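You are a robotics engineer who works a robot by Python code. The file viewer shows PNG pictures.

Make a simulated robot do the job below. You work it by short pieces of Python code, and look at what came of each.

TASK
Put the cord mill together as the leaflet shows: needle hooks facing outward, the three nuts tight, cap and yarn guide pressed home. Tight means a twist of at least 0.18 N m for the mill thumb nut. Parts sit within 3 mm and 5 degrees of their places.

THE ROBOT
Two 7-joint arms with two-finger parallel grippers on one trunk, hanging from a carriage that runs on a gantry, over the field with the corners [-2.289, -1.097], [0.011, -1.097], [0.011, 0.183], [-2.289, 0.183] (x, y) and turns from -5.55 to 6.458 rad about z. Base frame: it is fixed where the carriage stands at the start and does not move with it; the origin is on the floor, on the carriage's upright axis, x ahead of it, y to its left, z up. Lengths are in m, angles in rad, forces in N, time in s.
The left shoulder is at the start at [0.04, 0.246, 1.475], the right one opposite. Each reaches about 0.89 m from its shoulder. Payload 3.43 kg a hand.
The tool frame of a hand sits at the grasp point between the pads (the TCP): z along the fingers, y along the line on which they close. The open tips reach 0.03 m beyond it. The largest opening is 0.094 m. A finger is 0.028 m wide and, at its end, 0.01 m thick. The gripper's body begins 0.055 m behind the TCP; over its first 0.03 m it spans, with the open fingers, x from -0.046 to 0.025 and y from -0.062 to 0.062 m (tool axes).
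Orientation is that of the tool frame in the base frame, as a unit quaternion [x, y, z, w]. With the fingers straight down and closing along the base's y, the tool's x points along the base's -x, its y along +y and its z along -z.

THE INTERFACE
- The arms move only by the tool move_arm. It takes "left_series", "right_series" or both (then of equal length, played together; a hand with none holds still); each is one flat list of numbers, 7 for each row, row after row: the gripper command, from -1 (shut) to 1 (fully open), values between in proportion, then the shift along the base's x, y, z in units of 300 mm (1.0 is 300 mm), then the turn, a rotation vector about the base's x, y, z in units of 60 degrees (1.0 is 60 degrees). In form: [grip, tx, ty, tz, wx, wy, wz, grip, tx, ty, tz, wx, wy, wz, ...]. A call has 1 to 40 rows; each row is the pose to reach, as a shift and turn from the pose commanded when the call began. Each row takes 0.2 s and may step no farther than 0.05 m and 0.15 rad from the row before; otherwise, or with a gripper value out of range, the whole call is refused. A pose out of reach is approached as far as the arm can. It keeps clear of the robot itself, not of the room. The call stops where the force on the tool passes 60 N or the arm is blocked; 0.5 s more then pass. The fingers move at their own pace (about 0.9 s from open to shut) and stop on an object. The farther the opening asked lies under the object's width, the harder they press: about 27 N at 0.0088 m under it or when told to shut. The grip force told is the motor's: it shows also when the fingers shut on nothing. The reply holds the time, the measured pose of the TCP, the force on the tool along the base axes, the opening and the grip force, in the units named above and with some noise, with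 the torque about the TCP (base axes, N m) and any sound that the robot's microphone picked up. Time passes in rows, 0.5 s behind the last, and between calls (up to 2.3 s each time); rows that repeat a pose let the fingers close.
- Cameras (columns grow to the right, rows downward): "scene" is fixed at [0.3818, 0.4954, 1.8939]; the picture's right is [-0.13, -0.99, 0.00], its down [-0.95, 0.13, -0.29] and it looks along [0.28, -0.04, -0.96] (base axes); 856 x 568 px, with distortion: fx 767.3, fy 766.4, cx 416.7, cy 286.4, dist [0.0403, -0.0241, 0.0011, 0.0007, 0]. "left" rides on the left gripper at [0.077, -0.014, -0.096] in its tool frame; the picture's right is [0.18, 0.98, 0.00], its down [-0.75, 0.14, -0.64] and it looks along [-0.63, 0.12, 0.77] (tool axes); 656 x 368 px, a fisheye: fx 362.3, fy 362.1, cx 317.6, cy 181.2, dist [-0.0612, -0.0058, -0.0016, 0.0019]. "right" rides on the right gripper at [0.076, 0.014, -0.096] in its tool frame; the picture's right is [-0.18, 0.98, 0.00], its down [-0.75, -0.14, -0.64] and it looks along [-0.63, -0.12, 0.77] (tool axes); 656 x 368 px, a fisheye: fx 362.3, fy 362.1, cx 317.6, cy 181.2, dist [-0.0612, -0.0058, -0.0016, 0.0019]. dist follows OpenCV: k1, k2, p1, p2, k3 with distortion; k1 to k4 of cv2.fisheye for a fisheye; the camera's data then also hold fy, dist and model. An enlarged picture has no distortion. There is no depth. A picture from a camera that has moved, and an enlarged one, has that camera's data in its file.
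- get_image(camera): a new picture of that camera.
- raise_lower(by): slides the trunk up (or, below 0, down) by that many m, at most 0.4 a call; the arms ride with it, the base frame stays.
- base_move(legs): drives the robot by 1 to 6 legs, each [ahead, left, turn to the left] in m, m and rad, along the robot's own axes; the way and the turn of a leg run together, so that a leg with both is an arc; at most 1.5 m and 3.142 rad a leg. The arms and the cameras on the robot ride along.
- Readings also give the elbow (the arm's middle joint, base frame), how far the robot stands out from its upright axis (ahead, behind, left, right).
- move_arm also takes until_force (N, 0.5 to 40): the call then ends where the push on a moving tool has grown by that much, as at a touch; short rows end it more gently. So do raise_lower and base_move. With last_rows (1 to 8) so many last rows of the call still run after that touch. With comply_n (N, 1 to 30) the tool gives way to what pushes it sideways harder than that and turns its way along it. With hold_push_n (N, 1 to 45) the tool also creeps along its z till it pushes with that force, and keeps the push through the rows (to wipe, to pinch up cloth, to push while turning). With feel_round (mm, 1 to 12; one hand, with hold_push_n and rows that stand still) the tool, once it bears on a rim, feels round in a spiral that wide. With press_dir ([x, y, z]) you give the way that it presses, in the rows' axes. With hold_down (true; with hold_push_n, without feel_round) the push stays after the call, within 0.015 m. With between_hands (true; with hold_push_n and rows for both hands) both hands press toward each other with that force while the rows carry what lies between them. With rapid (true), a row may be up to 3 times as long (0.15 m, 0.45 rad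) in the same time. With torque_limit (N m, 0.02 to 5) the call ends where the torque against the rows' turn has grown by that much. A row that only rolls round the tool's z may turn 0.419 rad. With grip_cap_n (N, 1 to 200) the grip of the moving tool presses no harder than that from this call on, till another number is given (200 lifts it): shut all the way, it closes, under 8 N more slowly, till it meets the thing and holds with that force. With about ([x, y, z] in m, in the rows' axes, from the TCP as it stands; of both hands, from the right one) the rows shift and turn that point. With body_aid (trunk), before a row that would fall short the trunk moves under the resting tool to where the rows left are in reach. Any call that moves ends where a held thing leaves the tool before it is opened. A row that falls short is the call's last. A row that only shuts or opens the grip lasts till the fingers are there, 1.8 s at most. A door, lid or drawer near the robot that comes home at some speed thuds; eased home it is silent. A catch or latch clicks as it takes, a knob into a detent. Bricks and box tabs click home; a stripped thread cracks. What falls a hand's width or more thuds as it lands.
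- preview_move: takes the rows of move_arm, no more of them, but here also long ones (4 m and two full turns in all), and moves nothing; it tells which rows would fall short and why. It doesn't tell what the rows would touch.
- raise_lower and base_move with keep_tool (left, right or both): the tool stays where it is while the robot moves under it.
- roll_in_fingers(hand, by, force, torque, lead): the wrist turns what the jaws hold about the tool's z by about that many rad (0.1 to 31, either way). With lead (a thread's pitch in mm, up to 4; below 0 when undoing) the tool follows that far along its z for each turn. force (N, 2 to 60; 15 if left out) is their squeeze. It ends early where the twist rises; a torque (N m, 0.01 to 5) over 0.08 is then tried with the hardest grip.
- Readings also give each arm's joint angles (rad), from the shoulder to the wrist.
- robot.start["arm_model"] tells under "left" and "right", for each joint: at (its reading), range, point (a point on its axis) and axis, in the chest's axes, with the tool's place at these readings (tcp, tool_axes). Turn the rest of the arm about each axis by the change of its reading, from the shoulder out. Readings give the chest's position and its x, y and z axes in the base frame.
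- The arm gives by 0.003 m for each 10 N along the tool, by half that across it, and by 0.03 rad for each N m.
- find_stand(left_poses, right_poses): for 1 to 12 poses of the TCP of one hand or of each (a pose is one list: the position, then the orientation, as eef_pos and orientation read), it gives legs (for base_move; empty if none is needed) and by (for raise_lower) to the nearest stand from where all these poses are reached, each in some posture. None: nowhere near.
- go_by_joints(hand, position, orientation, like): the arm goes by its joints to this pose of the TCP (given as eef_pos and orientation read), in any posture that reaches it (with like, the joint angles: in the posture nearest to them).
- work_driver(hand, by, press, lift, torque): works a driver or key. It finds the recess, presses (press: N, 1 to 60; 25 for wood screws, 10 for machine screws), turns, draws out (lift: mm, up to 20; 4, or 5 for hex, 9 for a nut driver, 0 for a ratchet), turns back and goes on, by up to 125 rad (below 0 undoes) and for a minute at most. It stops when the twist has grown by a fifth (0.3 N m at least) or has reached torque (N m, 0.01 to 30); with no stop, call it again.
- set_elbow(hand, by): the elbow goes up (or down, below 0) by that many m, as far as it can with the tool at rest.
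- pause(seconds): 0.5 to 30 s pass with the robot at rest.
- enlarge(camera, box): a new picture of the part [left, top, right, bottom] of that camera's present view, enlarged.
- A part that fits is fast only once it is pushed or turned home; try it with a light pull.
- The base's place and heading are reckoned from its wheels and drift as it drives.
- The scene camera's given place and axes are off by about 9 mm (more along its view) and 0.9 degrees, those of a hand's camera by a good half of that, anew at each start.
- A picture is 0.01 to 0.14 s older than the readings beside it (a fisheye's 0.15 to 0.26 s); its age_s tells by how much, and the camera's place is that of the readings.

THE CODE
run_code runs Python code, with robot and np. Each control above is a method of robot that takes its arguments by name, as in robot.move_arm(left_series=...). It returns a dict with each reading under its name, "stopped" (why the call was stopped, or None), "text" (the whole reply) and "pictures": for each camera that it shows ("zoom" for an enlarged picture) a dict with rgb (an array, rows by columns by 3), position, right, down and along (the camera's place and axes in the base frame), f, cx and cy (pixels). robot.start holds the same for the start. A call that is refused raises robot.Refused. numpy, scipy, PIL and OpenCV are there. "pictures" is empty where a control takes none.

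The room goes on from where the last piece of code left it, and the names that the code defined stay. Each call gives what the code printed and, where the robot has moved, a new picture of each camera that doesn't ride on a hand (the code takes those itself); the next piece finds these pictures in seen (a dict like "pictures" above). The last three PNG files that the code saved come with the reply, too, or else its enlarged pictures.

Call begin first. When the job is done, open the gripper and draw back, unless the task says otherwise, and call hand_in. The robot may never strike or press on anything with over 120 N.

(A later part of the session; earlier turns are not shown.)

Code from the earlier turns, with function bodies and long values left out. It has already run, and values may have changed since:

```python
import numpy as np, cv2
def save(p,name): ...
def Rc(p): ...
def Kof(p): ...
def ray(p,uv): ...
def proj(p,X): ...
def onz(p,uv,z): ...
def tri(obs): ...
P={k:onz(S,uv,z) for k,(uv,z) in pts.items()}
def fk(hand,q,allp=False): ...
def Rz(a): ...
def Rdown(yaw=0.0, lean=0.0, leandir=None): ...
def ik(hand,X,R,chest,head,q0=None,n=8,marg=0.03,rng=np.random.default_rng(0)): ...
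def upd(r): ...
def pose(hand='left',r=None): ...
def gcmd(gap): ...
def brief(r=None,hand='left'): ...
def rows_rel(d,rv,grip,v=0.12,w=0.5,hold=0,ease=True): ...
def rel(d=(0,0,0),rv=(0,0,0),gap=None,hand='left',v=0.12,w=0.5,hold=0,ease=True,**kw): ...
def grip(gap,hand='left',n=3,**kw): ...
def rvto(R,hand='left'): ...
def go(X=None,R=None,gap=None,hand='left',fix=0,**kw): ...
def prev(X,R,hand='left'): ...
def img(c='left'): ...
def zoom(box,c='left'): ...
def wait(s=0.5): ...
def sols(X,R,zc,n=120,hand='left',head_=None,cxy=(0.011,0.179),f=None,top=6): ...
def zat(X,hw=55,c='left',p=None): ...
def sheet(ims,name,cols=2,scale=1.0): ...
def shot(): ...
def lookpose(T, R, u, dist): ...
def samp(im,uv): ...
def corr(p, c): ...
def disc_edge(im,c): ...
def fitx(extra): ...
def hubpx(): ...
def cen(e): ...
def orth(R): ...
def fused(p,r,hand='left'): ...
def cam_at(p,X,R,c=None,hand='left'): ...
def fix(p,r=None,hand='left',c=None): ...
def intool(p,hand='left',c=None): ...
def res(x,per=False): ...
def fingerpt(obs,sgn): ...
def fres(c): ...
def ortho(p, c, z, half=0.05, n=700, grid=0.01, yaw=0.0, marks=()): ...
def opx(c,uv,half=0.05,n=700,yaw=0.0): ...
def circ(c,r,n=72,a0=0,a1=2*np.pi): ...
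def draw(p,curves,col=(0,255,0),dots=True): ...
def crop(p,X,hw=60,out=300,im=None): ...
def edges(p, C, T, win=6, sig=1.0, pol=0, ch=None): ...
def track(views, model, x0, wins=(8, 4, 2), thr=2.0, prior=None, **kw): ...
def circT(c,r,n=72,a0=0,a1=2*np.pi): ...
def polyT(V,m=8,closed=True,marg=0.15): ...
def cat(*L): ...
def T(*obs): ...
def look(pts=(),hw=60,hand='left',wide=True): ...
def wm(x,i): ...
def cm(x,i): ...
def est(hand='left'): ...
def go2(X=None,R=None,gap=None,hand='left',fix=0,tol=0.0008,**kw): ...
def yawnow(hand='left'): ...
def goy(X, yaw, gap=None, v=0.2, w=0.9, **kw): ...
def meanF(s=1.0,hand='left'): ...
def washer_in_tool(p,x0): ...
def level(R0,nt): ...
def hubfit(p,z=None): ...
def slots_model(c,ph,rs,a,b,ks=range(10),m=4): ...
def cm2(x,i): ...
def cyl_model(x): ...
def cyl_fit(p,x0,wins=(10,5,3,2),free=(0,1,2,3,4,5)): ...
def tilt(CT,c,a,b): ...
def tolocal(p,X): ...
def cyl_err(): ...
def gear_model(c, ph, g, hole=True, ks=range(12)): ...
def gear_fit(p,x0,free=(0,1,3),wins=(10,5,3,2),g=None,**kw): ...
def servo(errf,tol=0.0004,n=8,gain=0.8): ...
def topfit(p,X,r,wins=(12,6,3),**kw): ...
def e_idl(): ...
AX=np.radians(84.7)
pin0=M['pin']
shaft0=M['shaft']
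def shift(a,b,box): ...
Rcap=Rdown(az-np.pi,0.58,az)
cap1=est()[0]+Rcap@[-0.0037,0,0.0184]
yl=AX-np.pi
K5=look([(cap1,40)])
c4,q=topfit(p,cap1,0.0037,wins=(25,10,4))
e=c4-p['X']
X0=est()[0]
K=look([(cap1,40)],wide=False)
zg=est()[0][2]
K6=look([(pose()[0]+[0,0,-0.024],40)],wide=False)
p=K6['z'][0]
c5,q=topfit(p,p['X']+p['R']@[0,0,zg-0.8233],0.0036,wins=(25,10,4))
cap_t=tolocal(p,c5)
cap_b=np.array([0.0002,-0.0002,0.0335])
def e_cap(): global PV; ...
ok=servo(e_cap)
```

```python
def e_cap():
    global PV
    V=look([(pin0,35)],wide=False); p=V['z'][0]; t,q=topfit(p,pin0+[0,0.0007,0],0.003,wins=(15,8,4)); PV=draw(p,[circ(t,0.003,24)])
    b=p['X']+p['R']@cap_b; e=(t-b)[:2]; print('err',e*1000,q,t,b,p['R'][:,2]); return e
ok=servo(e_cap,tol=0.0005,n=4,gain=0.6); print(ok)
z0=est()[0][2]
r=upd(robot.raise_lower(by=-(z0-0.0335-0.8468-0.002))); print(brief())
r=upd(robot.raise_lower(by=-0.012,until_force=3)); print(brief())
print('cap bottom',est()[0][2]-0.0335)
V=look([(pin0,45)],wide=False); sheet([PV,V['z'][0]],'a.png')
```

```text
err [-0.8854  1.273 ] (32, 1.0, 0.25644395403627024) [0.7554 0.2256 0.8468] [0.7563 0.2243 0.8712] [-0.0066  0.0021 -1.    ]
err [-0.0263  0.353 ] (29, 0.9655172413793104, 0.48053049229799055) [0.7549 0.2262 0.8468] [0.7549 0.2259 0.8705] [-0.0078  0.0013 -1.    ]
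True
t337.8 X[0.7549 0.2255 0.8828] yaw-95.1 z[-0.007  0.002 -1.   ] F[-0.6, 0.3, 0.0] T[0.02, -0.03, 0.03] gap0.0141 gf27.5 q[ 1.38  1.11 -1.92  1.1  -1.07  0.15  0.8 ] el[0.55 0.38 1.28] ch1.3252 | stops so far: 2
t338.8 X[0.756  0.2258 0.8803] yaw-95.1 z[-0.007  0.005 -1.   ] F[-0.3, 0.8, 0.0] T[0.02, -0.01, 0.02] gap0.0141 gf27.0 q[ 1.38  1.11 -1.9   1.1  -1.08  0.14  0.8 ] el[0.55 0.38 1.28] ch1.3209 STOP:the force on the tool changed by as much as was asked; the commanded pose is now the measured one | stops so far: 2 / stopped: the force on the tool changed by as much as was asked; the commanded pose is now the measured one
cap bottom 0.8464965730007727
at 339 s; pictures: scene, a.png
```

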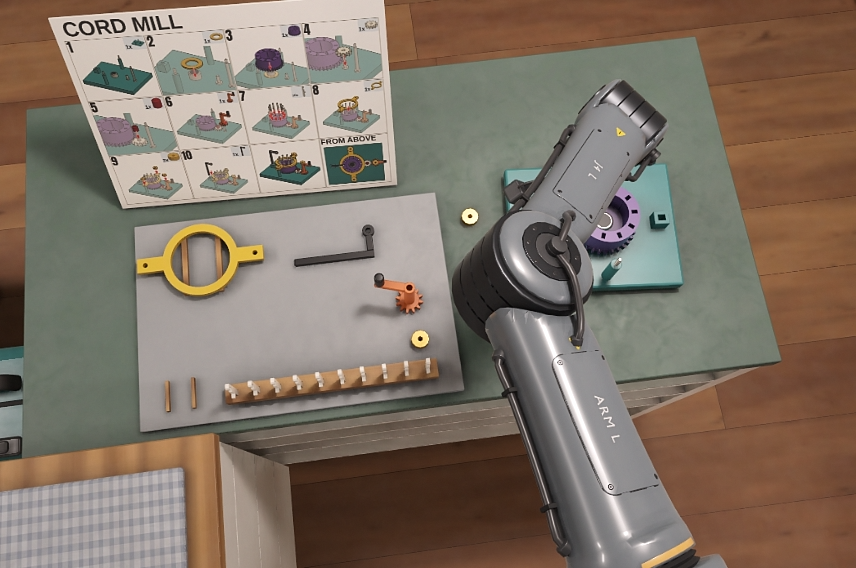

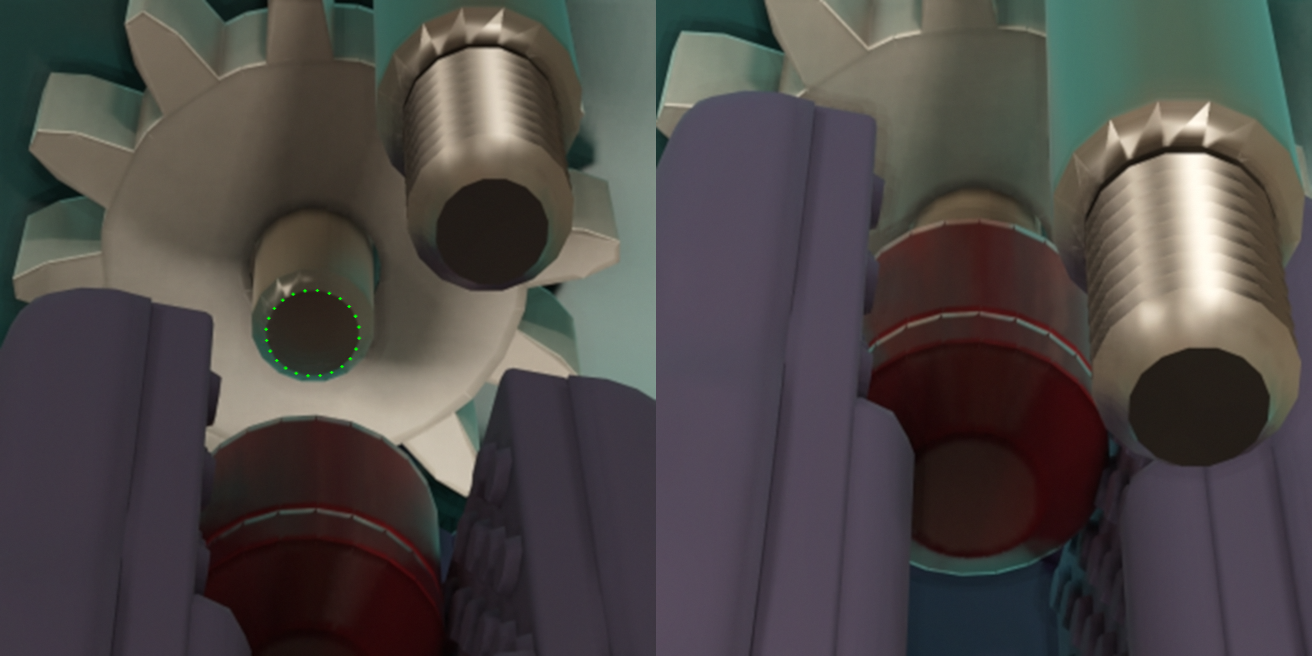

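```python
r=upd(robot.move_arm(left_series=[-1,0,0,0,0,0,0]*10,hold_push_n=15,feel_round=2)); print(brief())
print('cap bottom',est()[0][2]-0.0335,meanF())
V2_=look([(pin0,45)],wide=False); sheet([V['z'][0],V2_['z'][0]],'a.png')
```

```text
t341.7 X[0.7548 0.2268 0.872 ] yaw-94.9 z[-0.006  0.003 -1.   ] F[-2.0, 3.3, 4.8] T[0.03, -0.01, -0.03] gap0.0141 gf27.9 q[ 1.35  1.1  -1.9   1.09 -1.06  0.15  0.8 ] el[0.55 0.38 1.27] ch1.3208 STOP:stopped in row 10 (left hand): it sank and bears again, or is held from two sides; the commanded pose is now the measured one | left joints allow a turn about the tool's z of: [4.014, -2.443] / the left tool went since the first touch: [-0.0002, 0.0007, 0.0006] / heard: snap / stops so far: 2 / stopped in row 10 (left hand): it sank and bears again, or is held from two sides; the commanded pose is now the measured one
cap bottom 0.8386490281569413 (array([-1.4,  1.3,  4.4]), array([ 0.03, -0.01, -0.03]))
at 343 s; pictures: scene, a.png
```

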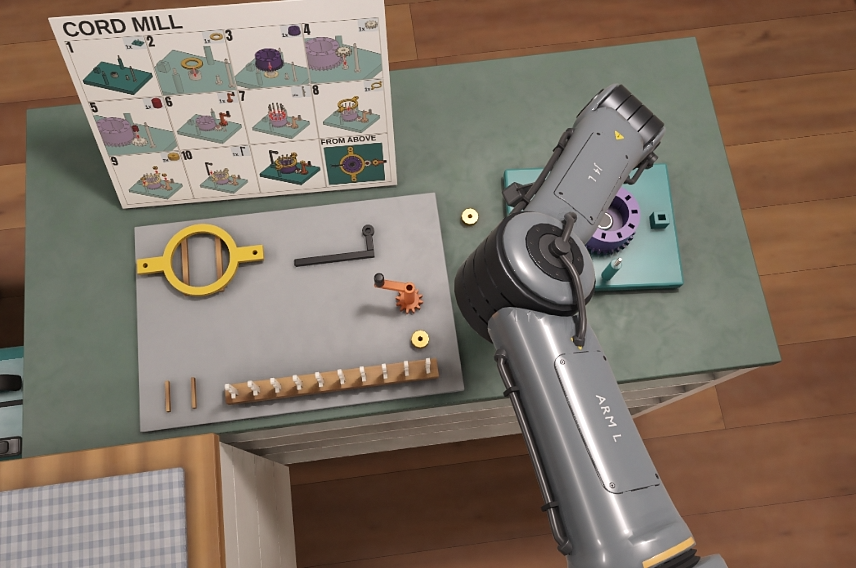

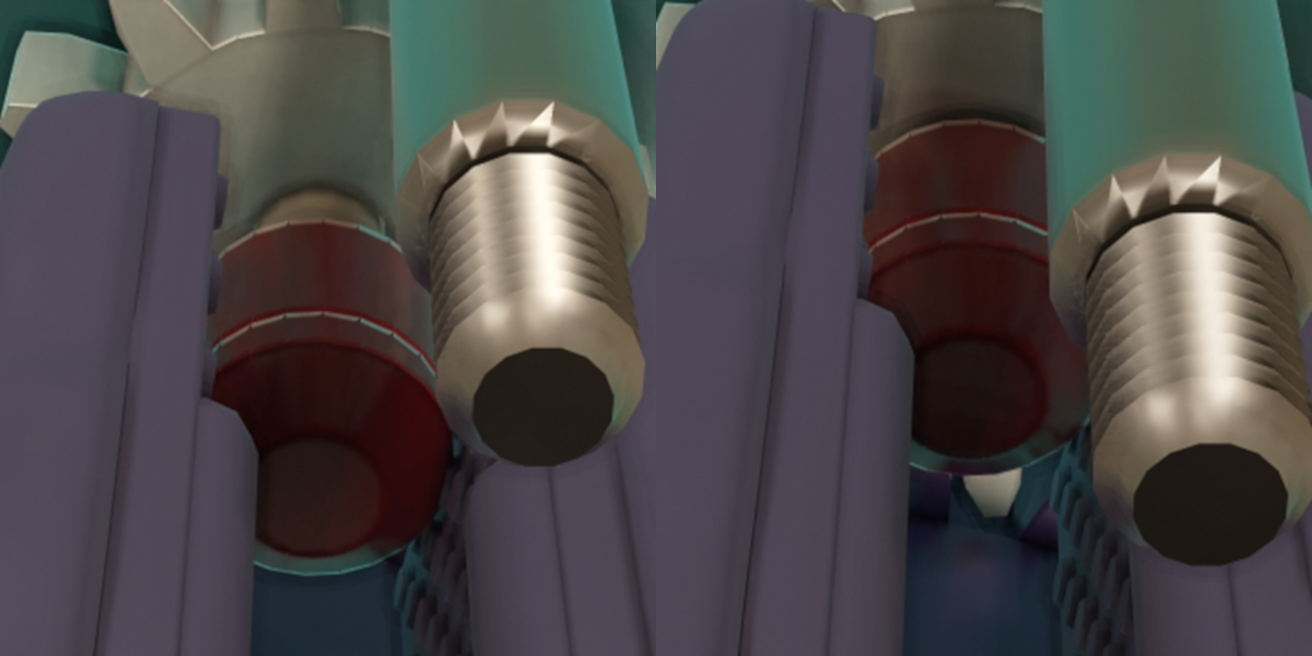

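```python
r=rel([0,0,-0.008],v=0.008,ease=False,until_force=18); print(brief()); print(est()[0])
r=rel([0,0,0.006],v=0.005,ease=False,until_force=30) if False else None
F=meanF()[0]; print(F)
for i in range(8):
    r=rel([0,0,0.0008],hold=2); F=meanF(0.6)[0]; print(est()[0][2].round(4),F)
    if F[2]<-3.5: break
print(brief())
```

```text
t344.9 X[0.7548 0.2268 0.872 ] yaw-94.9 z[-0.004  0.004 -1.   ] F[0.5, 1.3, 2.0] T[0.08, -0.04, 0.02] gap0.0141 gf26.9 q[ 1.35  1.1  -1.89  1.09 -1.06  0.14  0.8 ] el[0.55 0.37 1.27] ch1.3207 STOP:stopped in row 5 (left hand): the force on the tool changed by as much as was asked; the commanded pose now lies on the row's line, as far along as the tool got | left joints allow a turn about the tool's z of: [4.014, -2.443] / stops so far: 2 / stopped in row 5 (left hand): the force on the tool changed by as much as was asked; the commanded pose now lies on the row's line, as far along as the tool got
[0.755  0.2269 0.8721]
[0.5 2.  2.4]
0.8721 [ 0.1  2.  -0.2]
0.8721 [0.9 2.3 0.2]
0.8721 [ 1.4  2.9 -3. ]
0.8721 [ 2.4  1.3 -6. ]
t351.0 X[0.7547 0.2268 0.872 ] yaw-94.9 z[-0.004  0.004 -1.   ] F[2.4, 1.3, -6.0] T[0.06, -0.09, 0.02] gap0.0141 gf27.0 q[ 1.35  1.1  -1.89  1.09 -1.06  0.14  0.79] el[0.55 0.38 1.27] ch1.3209 | stops so far: 2
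at 351 s; pictures: scene
```

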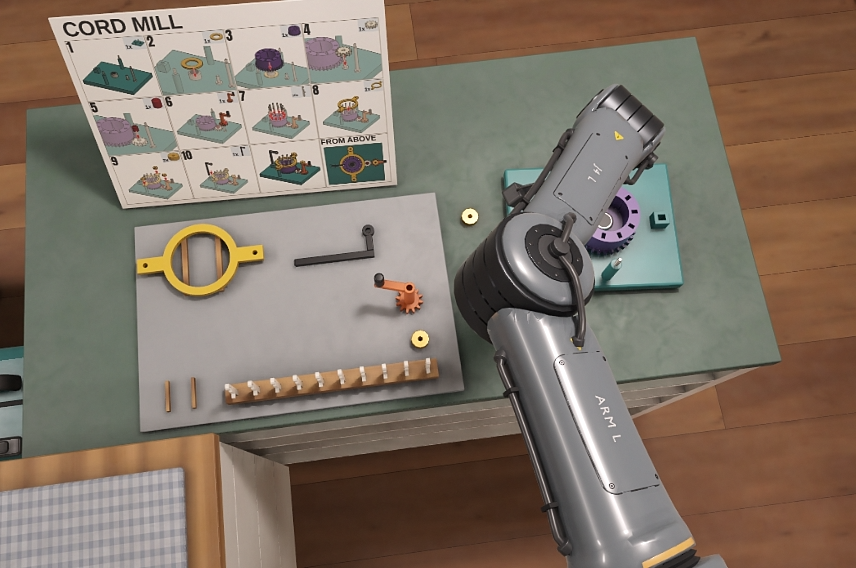

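```python
r=rel([0,0,-0.0016],hold=1); print(brief())
r=grip(0.026,n=3,grip_cap_n=200)
r=upd(robot.raise_lower(by=0.05)); r=rel([0,0,0.04]); print(brief())
Vc=look([(pin0,60)]); 
cr0=P['crank']+np.array([-0.014,-0.008,0.012]); print(cr0)
r=go2([0.685,0.49,0.98],Rdown(yl),gap=0.07,v=0.15); print(brief())
R1=look([(cr0-[0,-0.015,0.02],100)])
r=go2([0.66,0.475,0.98],Rdown(0.0),v=0.15); print(brief())
R2=look([(cr0-[0,-0.015,0.02],100)])
sheet([Vc['z'][0],R1['z'][0],R2['z'][0],R2['w']],'a.png')
```

```text
t351.5 X[0.7548 0.2267 0.872 ] yaw-94.9 z[-0.005  0.006 -1.   ] F[1.2, 3.7, -2.6] T[0.11, -0.05, 0.04] gap0.0141 gf27.2 q[ 1.35  1.1  -1.89  1.08 -1.07  0.14  0.79] el[0.55 0.38 1.27] ch1.321 | left joints allow a turn about the tool's z of: [4.014, -2.443] / stops so far: 2
t355.6 X[0.7548 0.226  0.9617] yaw-95.0 z[-0.003  0.006 -1.   ] F[0.3, -0.4, -0.2] T[0.01, 0.0, 0.02] gap0.026 gf0.0 q[ 1.42  1.15 -1.85  1.16 -1.17  0.11  0.79] el[0.55 0.39 1.34] ch1.3709 | left joints allow a turn about the tool's z of: [4.014, -2.269] / stops so far: 2
[0.6726 0.4581 0.872 ]
t360.7 X[0.6842 0.4906 0.9769] yaw-94.9 z[-0.001 -0.001 -1.   ] F[-0.5, -0.6, -0.4] T[0.0, -0.04, 0.03] gap0.0695 gf0.1 q[ 1.29  1.8  -1.77  1.47 -1.11  0.11  0.44] el[0.44 0.57 1.37] ch1.3599 | left joints allow a turn about the tool's z of: [3.491, -2.618] / stops so far: 2
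t364.8 X[0.6587 0.4743 0.9811] yaw-0.1 z[-0.    -0.002 -1.   ] F[0.2, -0.9, 0.1] T[-0.01, -0.02, 0.02] gap0.0695 gf0.0 q[ 1.48  1.87 -1.88  1.61 -1.17  0.01  2.15] el[0.42 0.59 1.36] ch1.3604 | left joints allow a turn about the tool's z of: [5.236, -0.873] / stops so far: 2
at 365 s; pictures: scene, a.png
```

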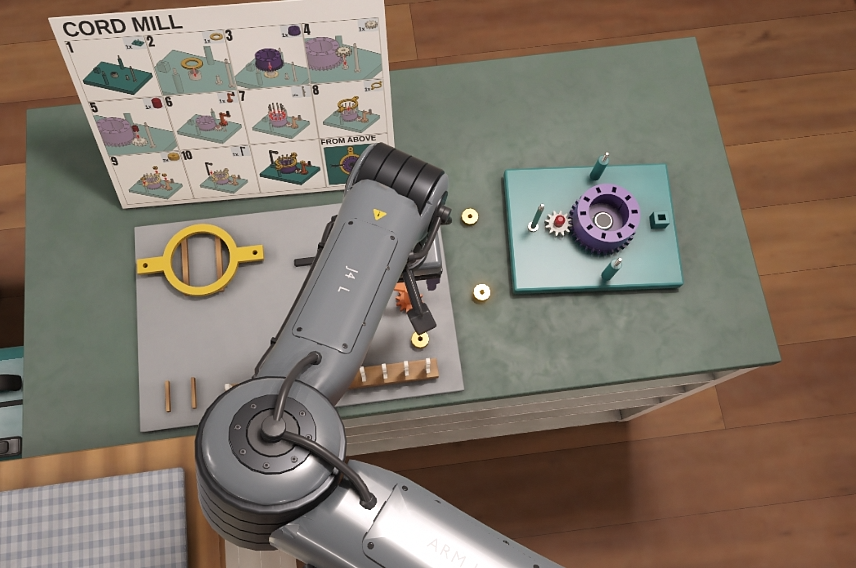

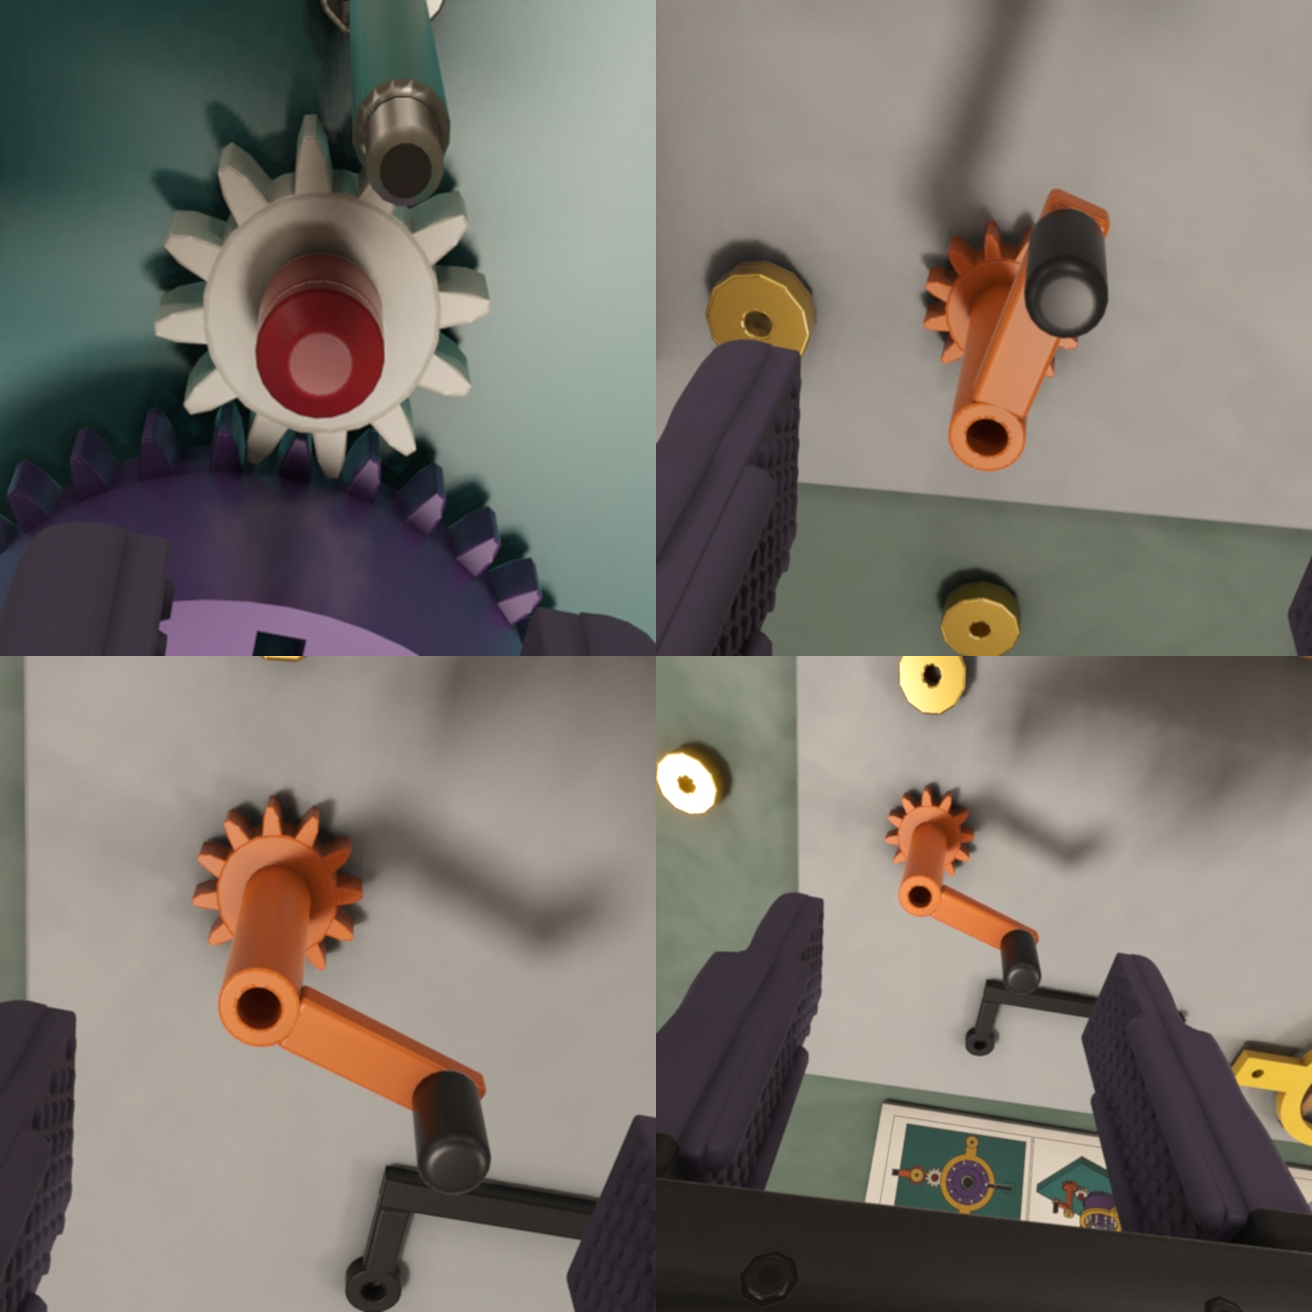

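```python
a,b=R1['z'][0],R2['z'][0]
kt,e=tri([(a,(987-656,436)),(b,(259,1007-656))]); print('tube top',kt,e)
kn,e=tri([(a,(1065-656,303)),(b,(453,1167-656))]); print('knob top',kn,e,np.linalg.norm((kn-kt)[:2]),np.degrees(np.arctan2(*(kn-kt)[[1,0]])))
x,q=track([a,b],lambda y,i:cat(circT(y[:3],y[3]),circT(y[:3],y[4])),np.r_[kt,0.0043,0.008],wins=(6,3,2)); print(x,q); KT=x
ms=[np.r_[kt[:2],0]+0.0203*np.array([np.cos(t),np.sin(t),0]) for t in np.arctan2(*(kn-kt)[[1,0]])+np.arange(12)*np.pi/6]
sheet([ortho(b,KT[:3],0.818,half=0.03,n=600,grid=0.005,marks=ms),ortho(b,KT[:3],KT[2],half=0.06,n=600,grid=0.01),ortho(a,KT[:3],KT[2],half=0.06,n=600,grid=0.01)],'a.png',cols=3)
```

```text
tube top [0.6728 0.4599 0.8781] [0.6, 0.6]
knob top [0.6852 0.5    0.9044] [0.8, 0.8] 0.04190758710029953 72.84904768041575
[0.6724 0.4605 0.8788 0.0043 0.0079] (176, 0.8522727272727273, 0.15160933102827265)
at 365 s; pictures: a.png
```

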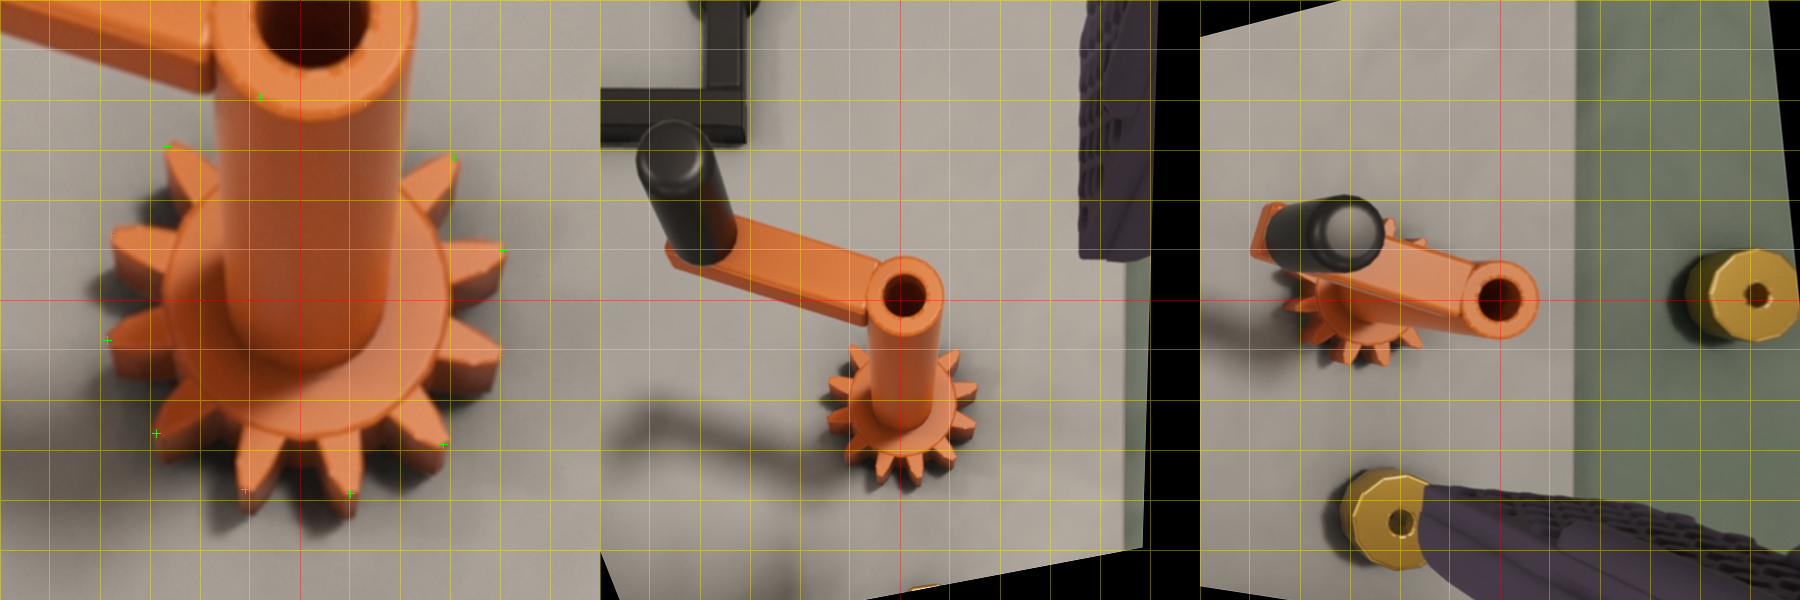

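```python
CAZ=np.radians(72.8); yp=CAZ-np.pi
r=go2([KT[0],KT[1],0.95],Rdown(yp),gap=0.034,v=0.1); print(brief())
r=go2([KT[0],KT[1],0.92],Rdown(yp),v=0.05,fix=2); print(brief())
def tube_fit(p,c,wins=(20,10,4,2)):
    x,q=track([p],lambda y,i:cat(circT([y[0],y[1],c[2]],0.0043),circT([y[0],y[1],c[2]],0.0079)),c[:2],wins=wins); return np.r_[x,c[2]],q
V=look([(KT[:3],45)]); p=V['z'][0]; t,q=tube_fit(p,KT[:3]); print(t,q,tolocal(p,t)); ims=[V['w']]
if q[0]>90 and np.abs(tolocal(p,t)[:2]).max()<0.002:
    r=upd(robot.raise_lower(by=0.8755-p['X'][2],until_force=4)); print(brief())
    V=look([(KT[:3],60)]); p=V['z'][0]; t,q=tube_fit(p,KT[:3]); print(t,q,tolocal(p,t),p['R'][:,2]); cr_t=tolocal(p,t); cr_n=p['R'][2].copy(); ims+=[V['w']]
    r=grip(0.0,n=5,grip_cap_n=25); print(brief())
    r=upd(robot.raise_lower(by=0.05)); print(brief())
    V=look([(pose()[0],60)]); p=V['z'][0]; t,q=tube_fit(p,p['X']+p['R']@cr_t); print(t,q,tolocal(p,t)); ims+=[V['w'],draw(p,[circ(t,0.0043),circ(t,0.0079)])]
sheet(ims,'a.png')
```

```text
t369.6 X[0.6704 0.4595 0.9498] yaw-107.2 z[ 0.002 -0.003 -1.   ] F[-0.6, -0.6, 0.1] T[0.01, 0.04, 0.0] gap0.0335 gf0.0 q[ 1.22  1.77 -1.79  1.56 -1.01  0.08  0.34] el[0.45 0.56 1.37] ch1.3592 | left joints allow a turn about the tool's z of: [3.316, -2.618] / stops so far: 2
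t371.9 X[0.6724 0.4593 0.9182] yaw-106.8 z[-0.002 -0.004 -1.   ] F[0.3, -0.6, 1.2] T[-0.01, -0.02, 0.03] gap0.0335 gf0.3 q[ 1.18  1.71 -1.85  1.5  -0.91  0.1   0.36] el[0.46 0.55 1.36] ch1.3592 | left joints allow a turn about the tool's z of: [3.316, -2.618] / stops so far: 2
[0.6719 0.4589 0.8788] (129, 0.689922480620155, 0.6371546306781026) [-0.0003 -0.0006  0.0398]
t375.5 X[0.6714 0.4599 0.8764] yaw-106.8 z[-0.002 -0.004 -1.   ] F[0.3, -0.6, 0.0] T[0.01, 0.03, 0.03] gap0.0335 gf0.1 q[ 1.23  1.71 -1.9   1.49 -0.91  0.1   0.36] el[0.46 0.56 1.32] ch1.3197 | stops so far: 2
[0.6717 0.4599 0.8788] (95, 0.6736842105263158, 0.5835520636515257) [-0.001  -0.0004 -0.0022] [-0.0014 -0.0035 -1.    ]
t377.6 X[0.6713 0.4595 0.8764] yaw-106.8 z[-0.002 -0.004 -1.   ] F[-0.1, -0.1, 0.0] T[-0.02, 0.0, 0.01] gap0.0155 gf26.6 q[ 1.23  1.71 -1.9   1.49 -0.91  0.1   0.36] el[0.46 0.56 1.32] ch1.3197 | left joints allow a turn about the tool's z of: [3.316, -2.618] / stops so far: 2
t378.9 X[0.6713 0.4589 0.9249] yaw-106.8 z[-0.002 -0.004 -1.   ] F[-0.4, 0.9, -0.4] T[-0.02, 0.03, 0.03] gap0.0155 gf26.6 q[ 1.24  1.71 -1.9   1.5  -0.91  0.09  0.36] el[0.46 0.56 1.36] ch1.3659 | stops so far: 2
[0.6716 0.459  0.9279] (86, 0.6744186046511628, 0.6748152605092743) [-0.0001 -0.0001 -0.0022]
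at 379 s; pictures: scene, a.png
```

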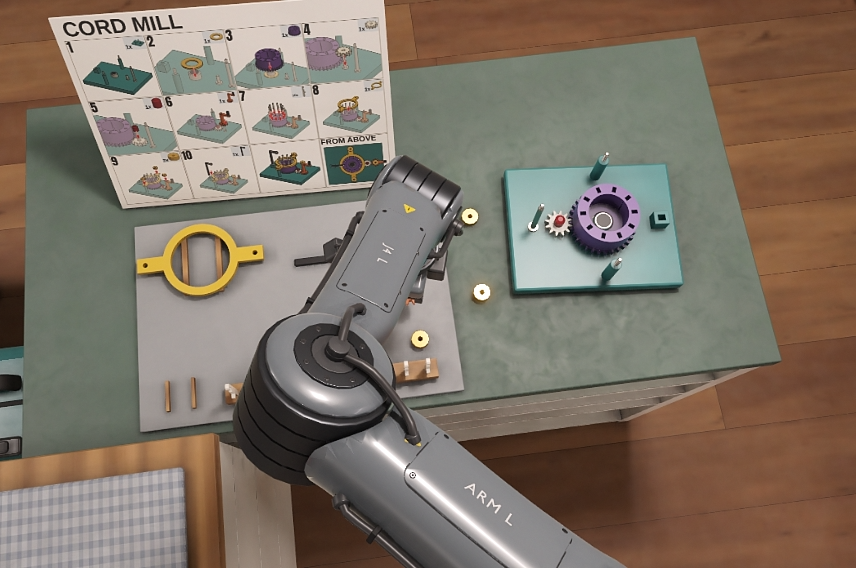

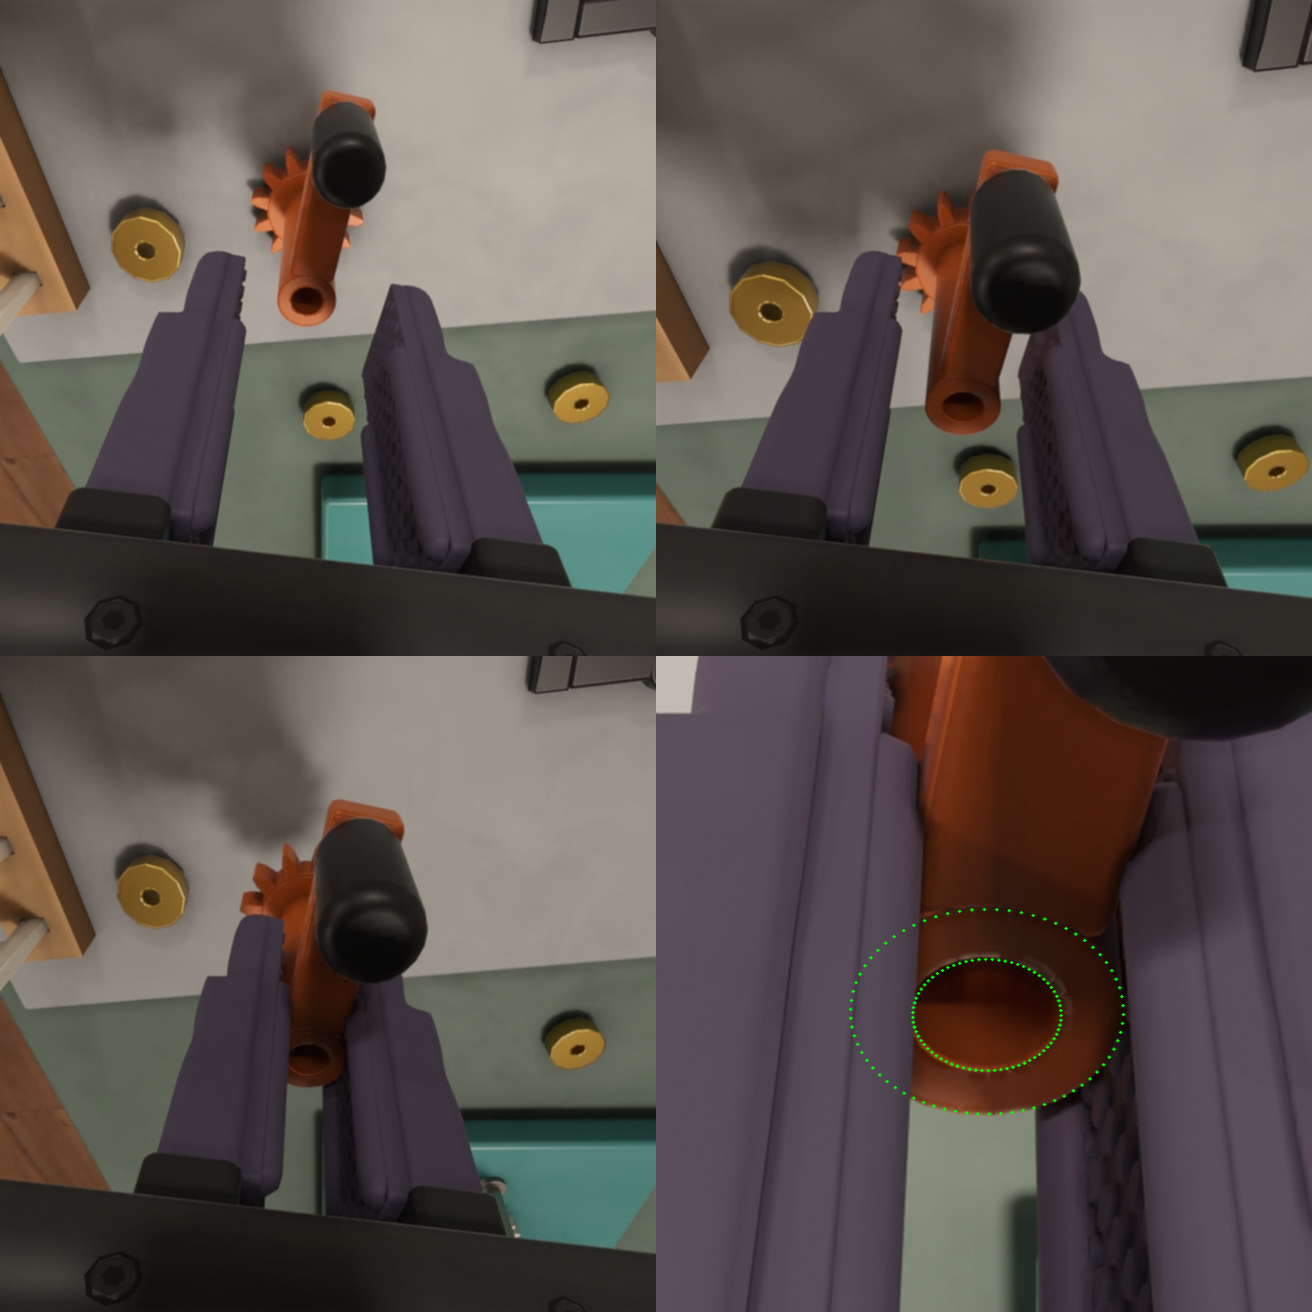

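```python
gb=p['X']+p['R']@np.array([0,0,0.0585])
V=look([(gb+p['R']@[0.008,-0.008,0],40)],wide=False); p=V['z'][0]
a_tool=np.arctan2(p['R'][1,0],p['R'][0,0])
x,q,C=gear_fit(p,np.r_[gb,a_tool,0,0],free=(0,1,3),wins=(15,8,4,2),hole=False,ks=[1,2,3]); print(x,q,tolocal(p,x[:3]),np.degrees(x[3]-a_tool))
ims=[draw(p,[C])]; cr_g=tolocal(p,x[:3]); cr_a=x[3]-a_tool
r=upd(robot.raise_lower(by=0.05)); r=rel([0,0,0.035]); print(brief())
r=go2([shaft0[0],shaft0[1],1.03],Rdown(yl),v=0.1,fix=1); print(brief())
V=look([(shaft0,45)]); sheet(ims+[V['w'],draw(V['z'][0],[circ(shaft0,0.002,24)])],'a.png')
```

```text
[0.6717 0.4596 0.8672 1.2715 0.     0.    ] (37, 0.7297297297297297, 0.570261814128327) [ 0.0008 -0.0002  0.0585] -0.28039557594933734
t381.9 X[0.6717 0.4597 1.011 ] yaw-106.8 z[-0.002 -0.004 -1.   ] F[-0.1, 0.0, -1.0] T[-0.02, 0.01, -0.04] gap0.0155 gf27.1 q[ 1.27  1.78 -1.81  1.55 -1.04  0.07  0.34] el[0.44 0.57 1.42] ch1.4151 | left joints allow a turn about the tool's z of: [3.316, -2.618] / stops so far: 2
t384.8 X[0.7593 0.2627 1.0305] yaw-95.6 z[ 0.003 -0.    -1.   ] F[0.2, -0.5, -1.0] T[0.0, 0.02, 0.01] gap0.0155 gf27.4 q[ 1.41  1.26 -1.75  1.2  -1.24  0.07  0.7 ] el[0.54 0.42 1.39] ch1.4136 | left joints allow a turn about the tool's z of: [3.84, -2.269] / stops so far: 2
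at 385 s; pictures: scene, a.png
```

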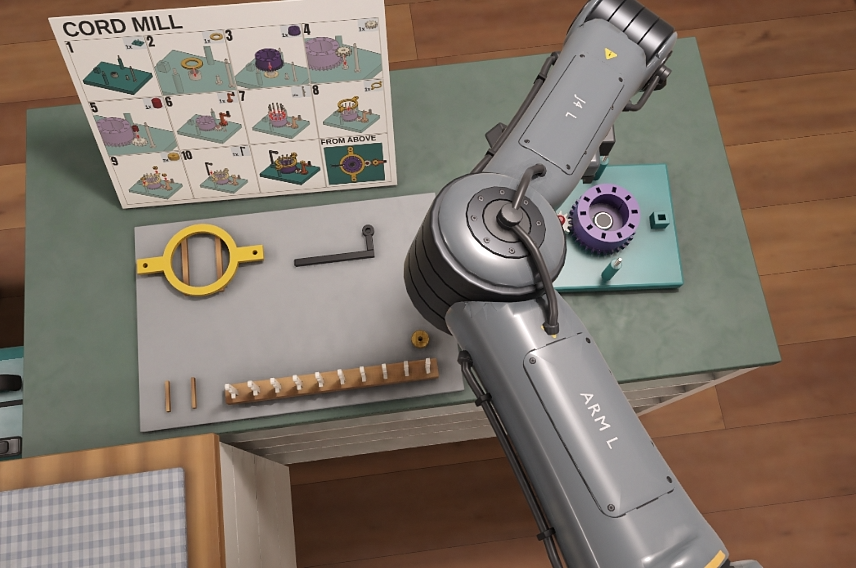

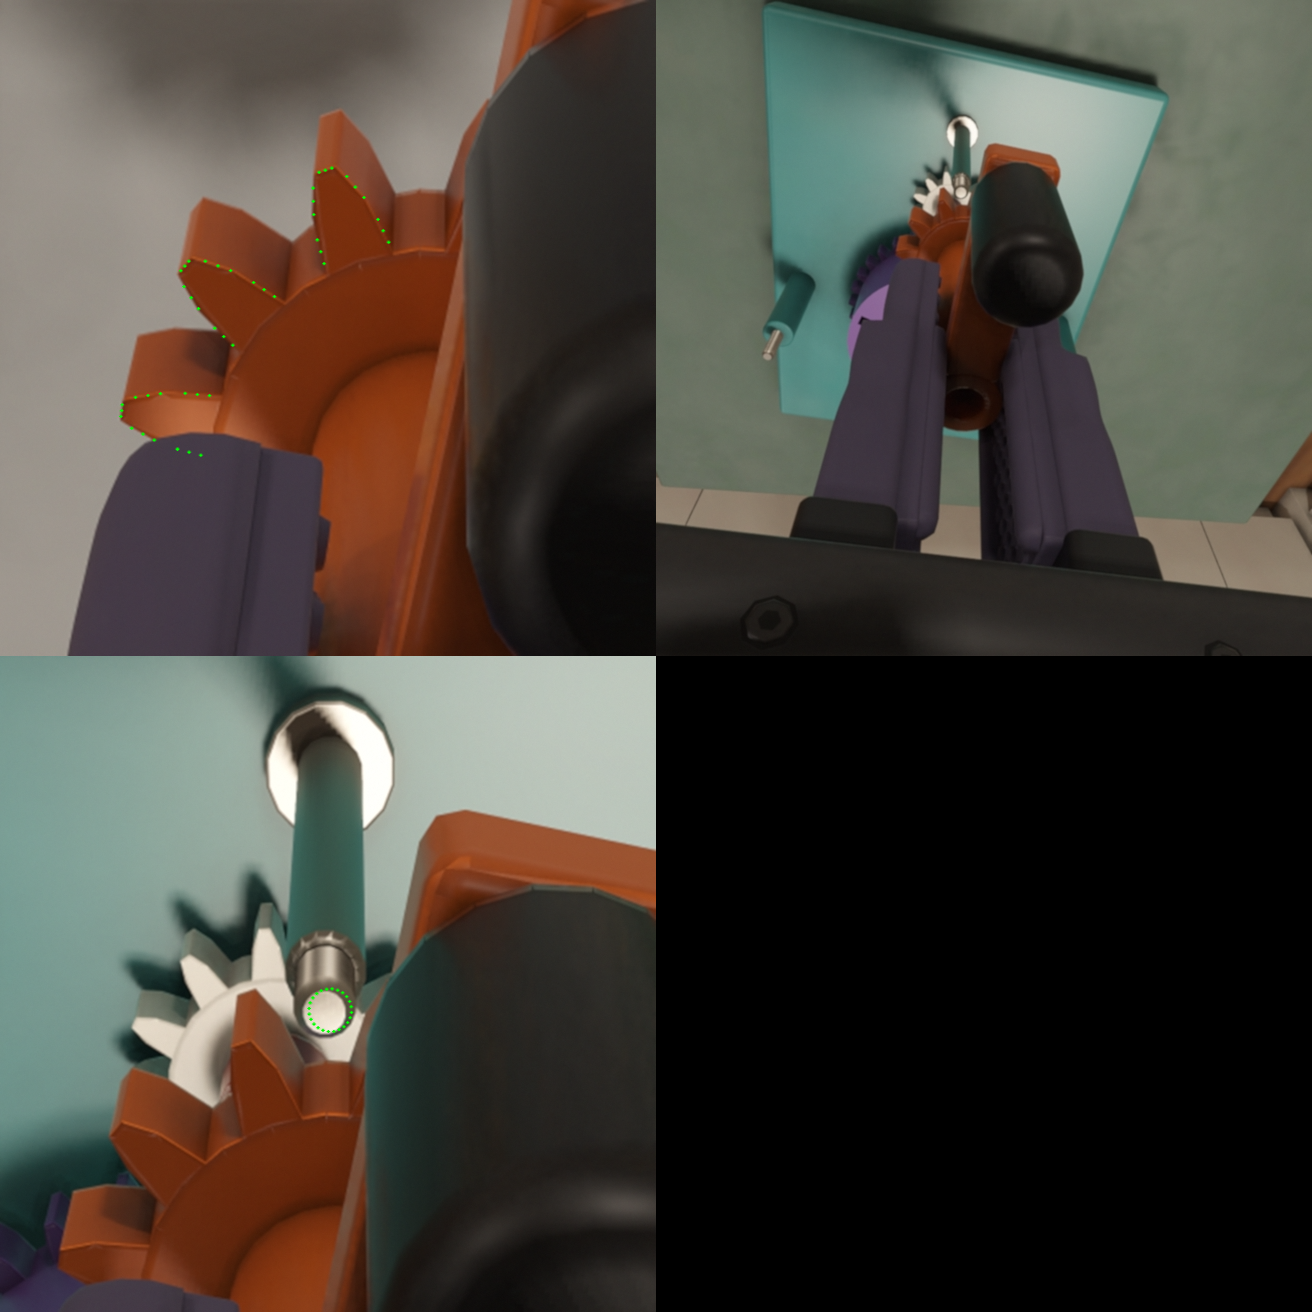

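```python
cr_b=np.array([0.0009,-0.0002,0.0685]); n_t=-np.array([0.011,0,1.0]); n_t/=np.linalg.norm(n_t)
Rw=level(Rdown(yl),n_t)
r=go2(np.r_[shaft0[:2],1.03-0.0685]-Rw@cr_b,Rw,fix=1); print(brief())
def e_cr():
    global PV
    V=look([(shaft0,35)],wide=False); p=V['z'][0]; t,q=topfit(p,shaft0,0.002,wins=(12,6,3)); PV=draw(p,[circ(t,0.002,24)])
    b=p['X']+p['R']@cr_b; e=(t-b)[:2]; print('err',e*1000,q,t,b,p['R']@n_t); return e
ok=servo(e_cr,tol=0.0005,n=6,gain=0.6); print(ok)
z0=est()[0][2]
r=upd(robot.raise_lower(by=-(z0-0.0685-0.9095-0.004))); print(brief())
r=upd(robot.raise_lower(by=-0.045,until_force=3)); print(brief())
print('crank bottom',est()[0][2]-0.0685,meanF())
V=look(); sheet([PV,V['w']],'a.png')
```

```text
t386.3 X[0.7604 0.2621 1.0304] yaw-95.0 z[-0.003 -0.008 -1.   ] F[0.4, 0.0, -0.7] T[-0.01, -0.01, 0.0] gap0.0155 gf27.1 q[ 1.4   1.26 -1.74  1.2  -1.24  0.08  0.71] el[0.54 0.43 1.39] ch1.4136 | left joints allow a turn about the tool's z of: [3.84, -2.269] / stops so far: 2
err [-1.0388  0.2631] (36, 1.0, 0.12482607179364312) [0.7585 0.2626 0.9095] [0.7596 0.2623 0.9614] [-0.0015 -0.0023  1.    ]
err [-0.019   0.0666] (36, 1.0, 0.020040599971136375) [0.7587 0.2624 0.9095] [0.7587 0.2623 0.9614] [-0.001  -0.0027  1.    ]
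True
t389.0 X[0.7596 0.2611 0.9832] yaw-95.3 z[-0.001 -0.014 -1.   ] F[-0.4, 0.3, -0.4] T[0.01, 0.02, 0.01] gap0.0155 gf27.1 q[ 1.38  1.26 -1.71  1.2  -1.24  0.08  0.7 ] el[0.54 0.42 1.34] ch1.3683 | stops so far: 2
t390.9 X[0.7598 0.2627 0.9694] yaw-95.3 z[-0.001 -0.014 -1.   ] F[0.4, 0.7, 0.5] T[0.02, -0.01, 0.03] gap0.0155 gf27.0 q[ 1.39  1.26 -1.72  1.2  -1.24  0.08  0.7 ] el[0.54 0.43 1.33] ch1.3513 STOP:the force on the tool changed by as much as was asked; the commanded pose is now the measured one | stops so far: 2 / stopped: the force on the tool changed by as much as was asked; the commanded pose is now the measured one
crank bottom 0.9001501102695703 (array([ 0.5, -0.8, -0.1]), array([-0.01,  0.02, -0.01]))
at 392 s; pictures: scene, a.png
```

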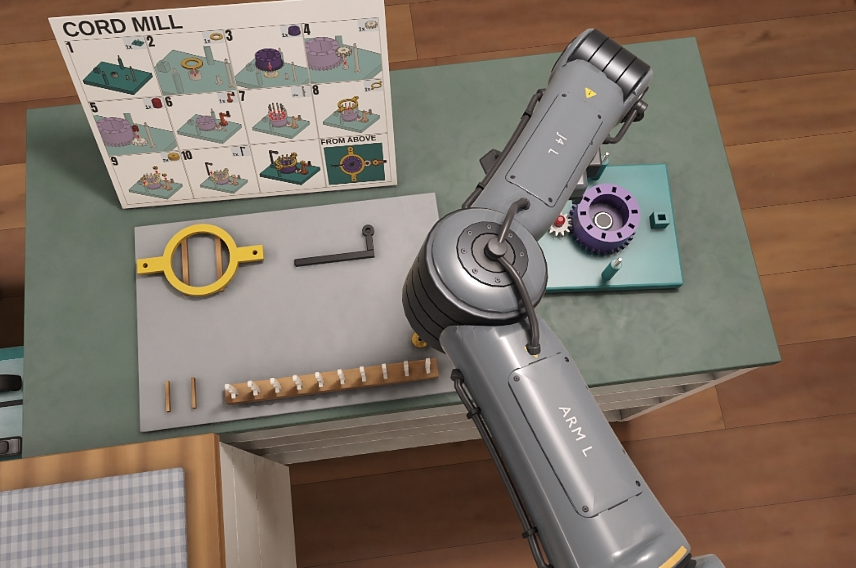

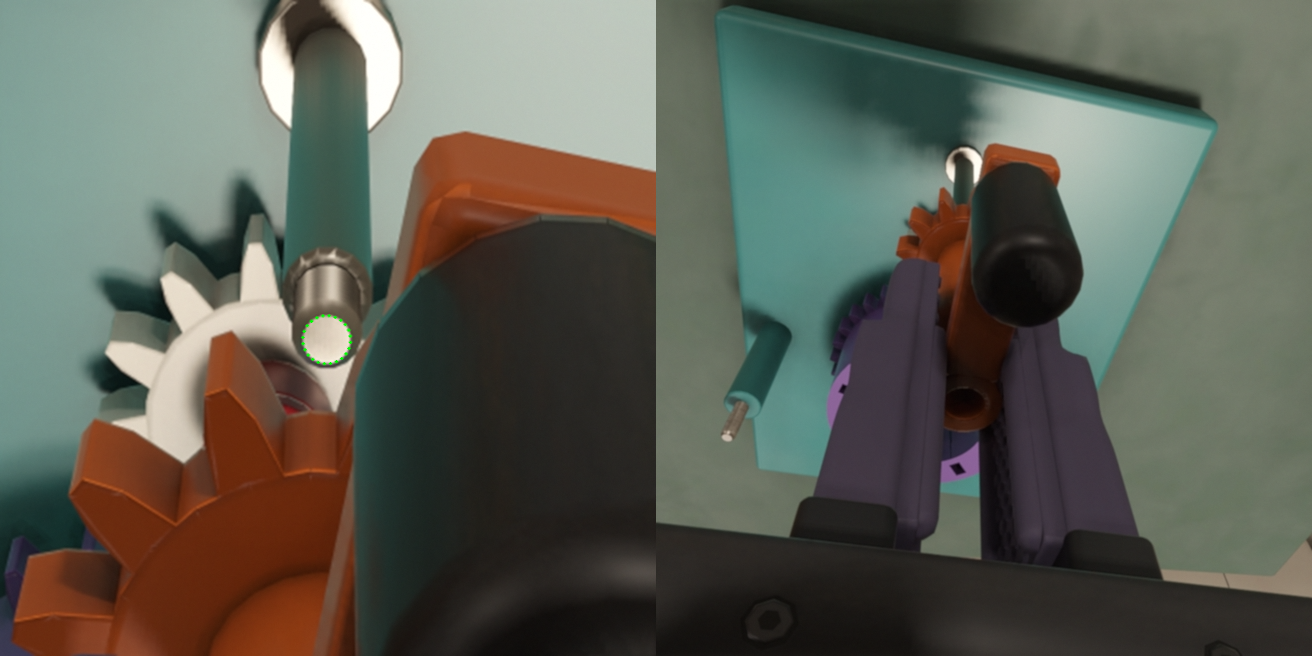

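```python
r=upd(robot.move_arm(left_series=[-1,0,0,0,0,0,0]*10,hold_push_n=6,feel_round=2,press_dir=[0,0,-1])); print(brief())
print('crank bottom',est()[0][2]-0.0685,meanF())
V=look(); sheet([V['w']],'a.png')
```

```text
t402.2 X[0.7575 0.2614 0.8963] yaw-95.4 z[ 0.004 -0.007 -1.   ] F[-2.1, 0.6, 7.9] T[0.04, 0.19, 0.02] gap0.0155 gf27.2 q[ 1.23  1.18 -1.74  1.08 -1.08  0.1   0.7 ] el[0.54 0.4  1.3 ] ch1.3515 | left joints allow a turn about the tool's z of: [4.014, -2.443] / the left tool went since the first touch: [-0.0016, 0.0002, -0.0725] / stops so far: 2
crank bottom 0.8282793149036445 (array([-2.6, -0.2,  7.9]), array([ 0.02,  0.16, -0.02]))
at 404 s; pictures: scene, a.png
```

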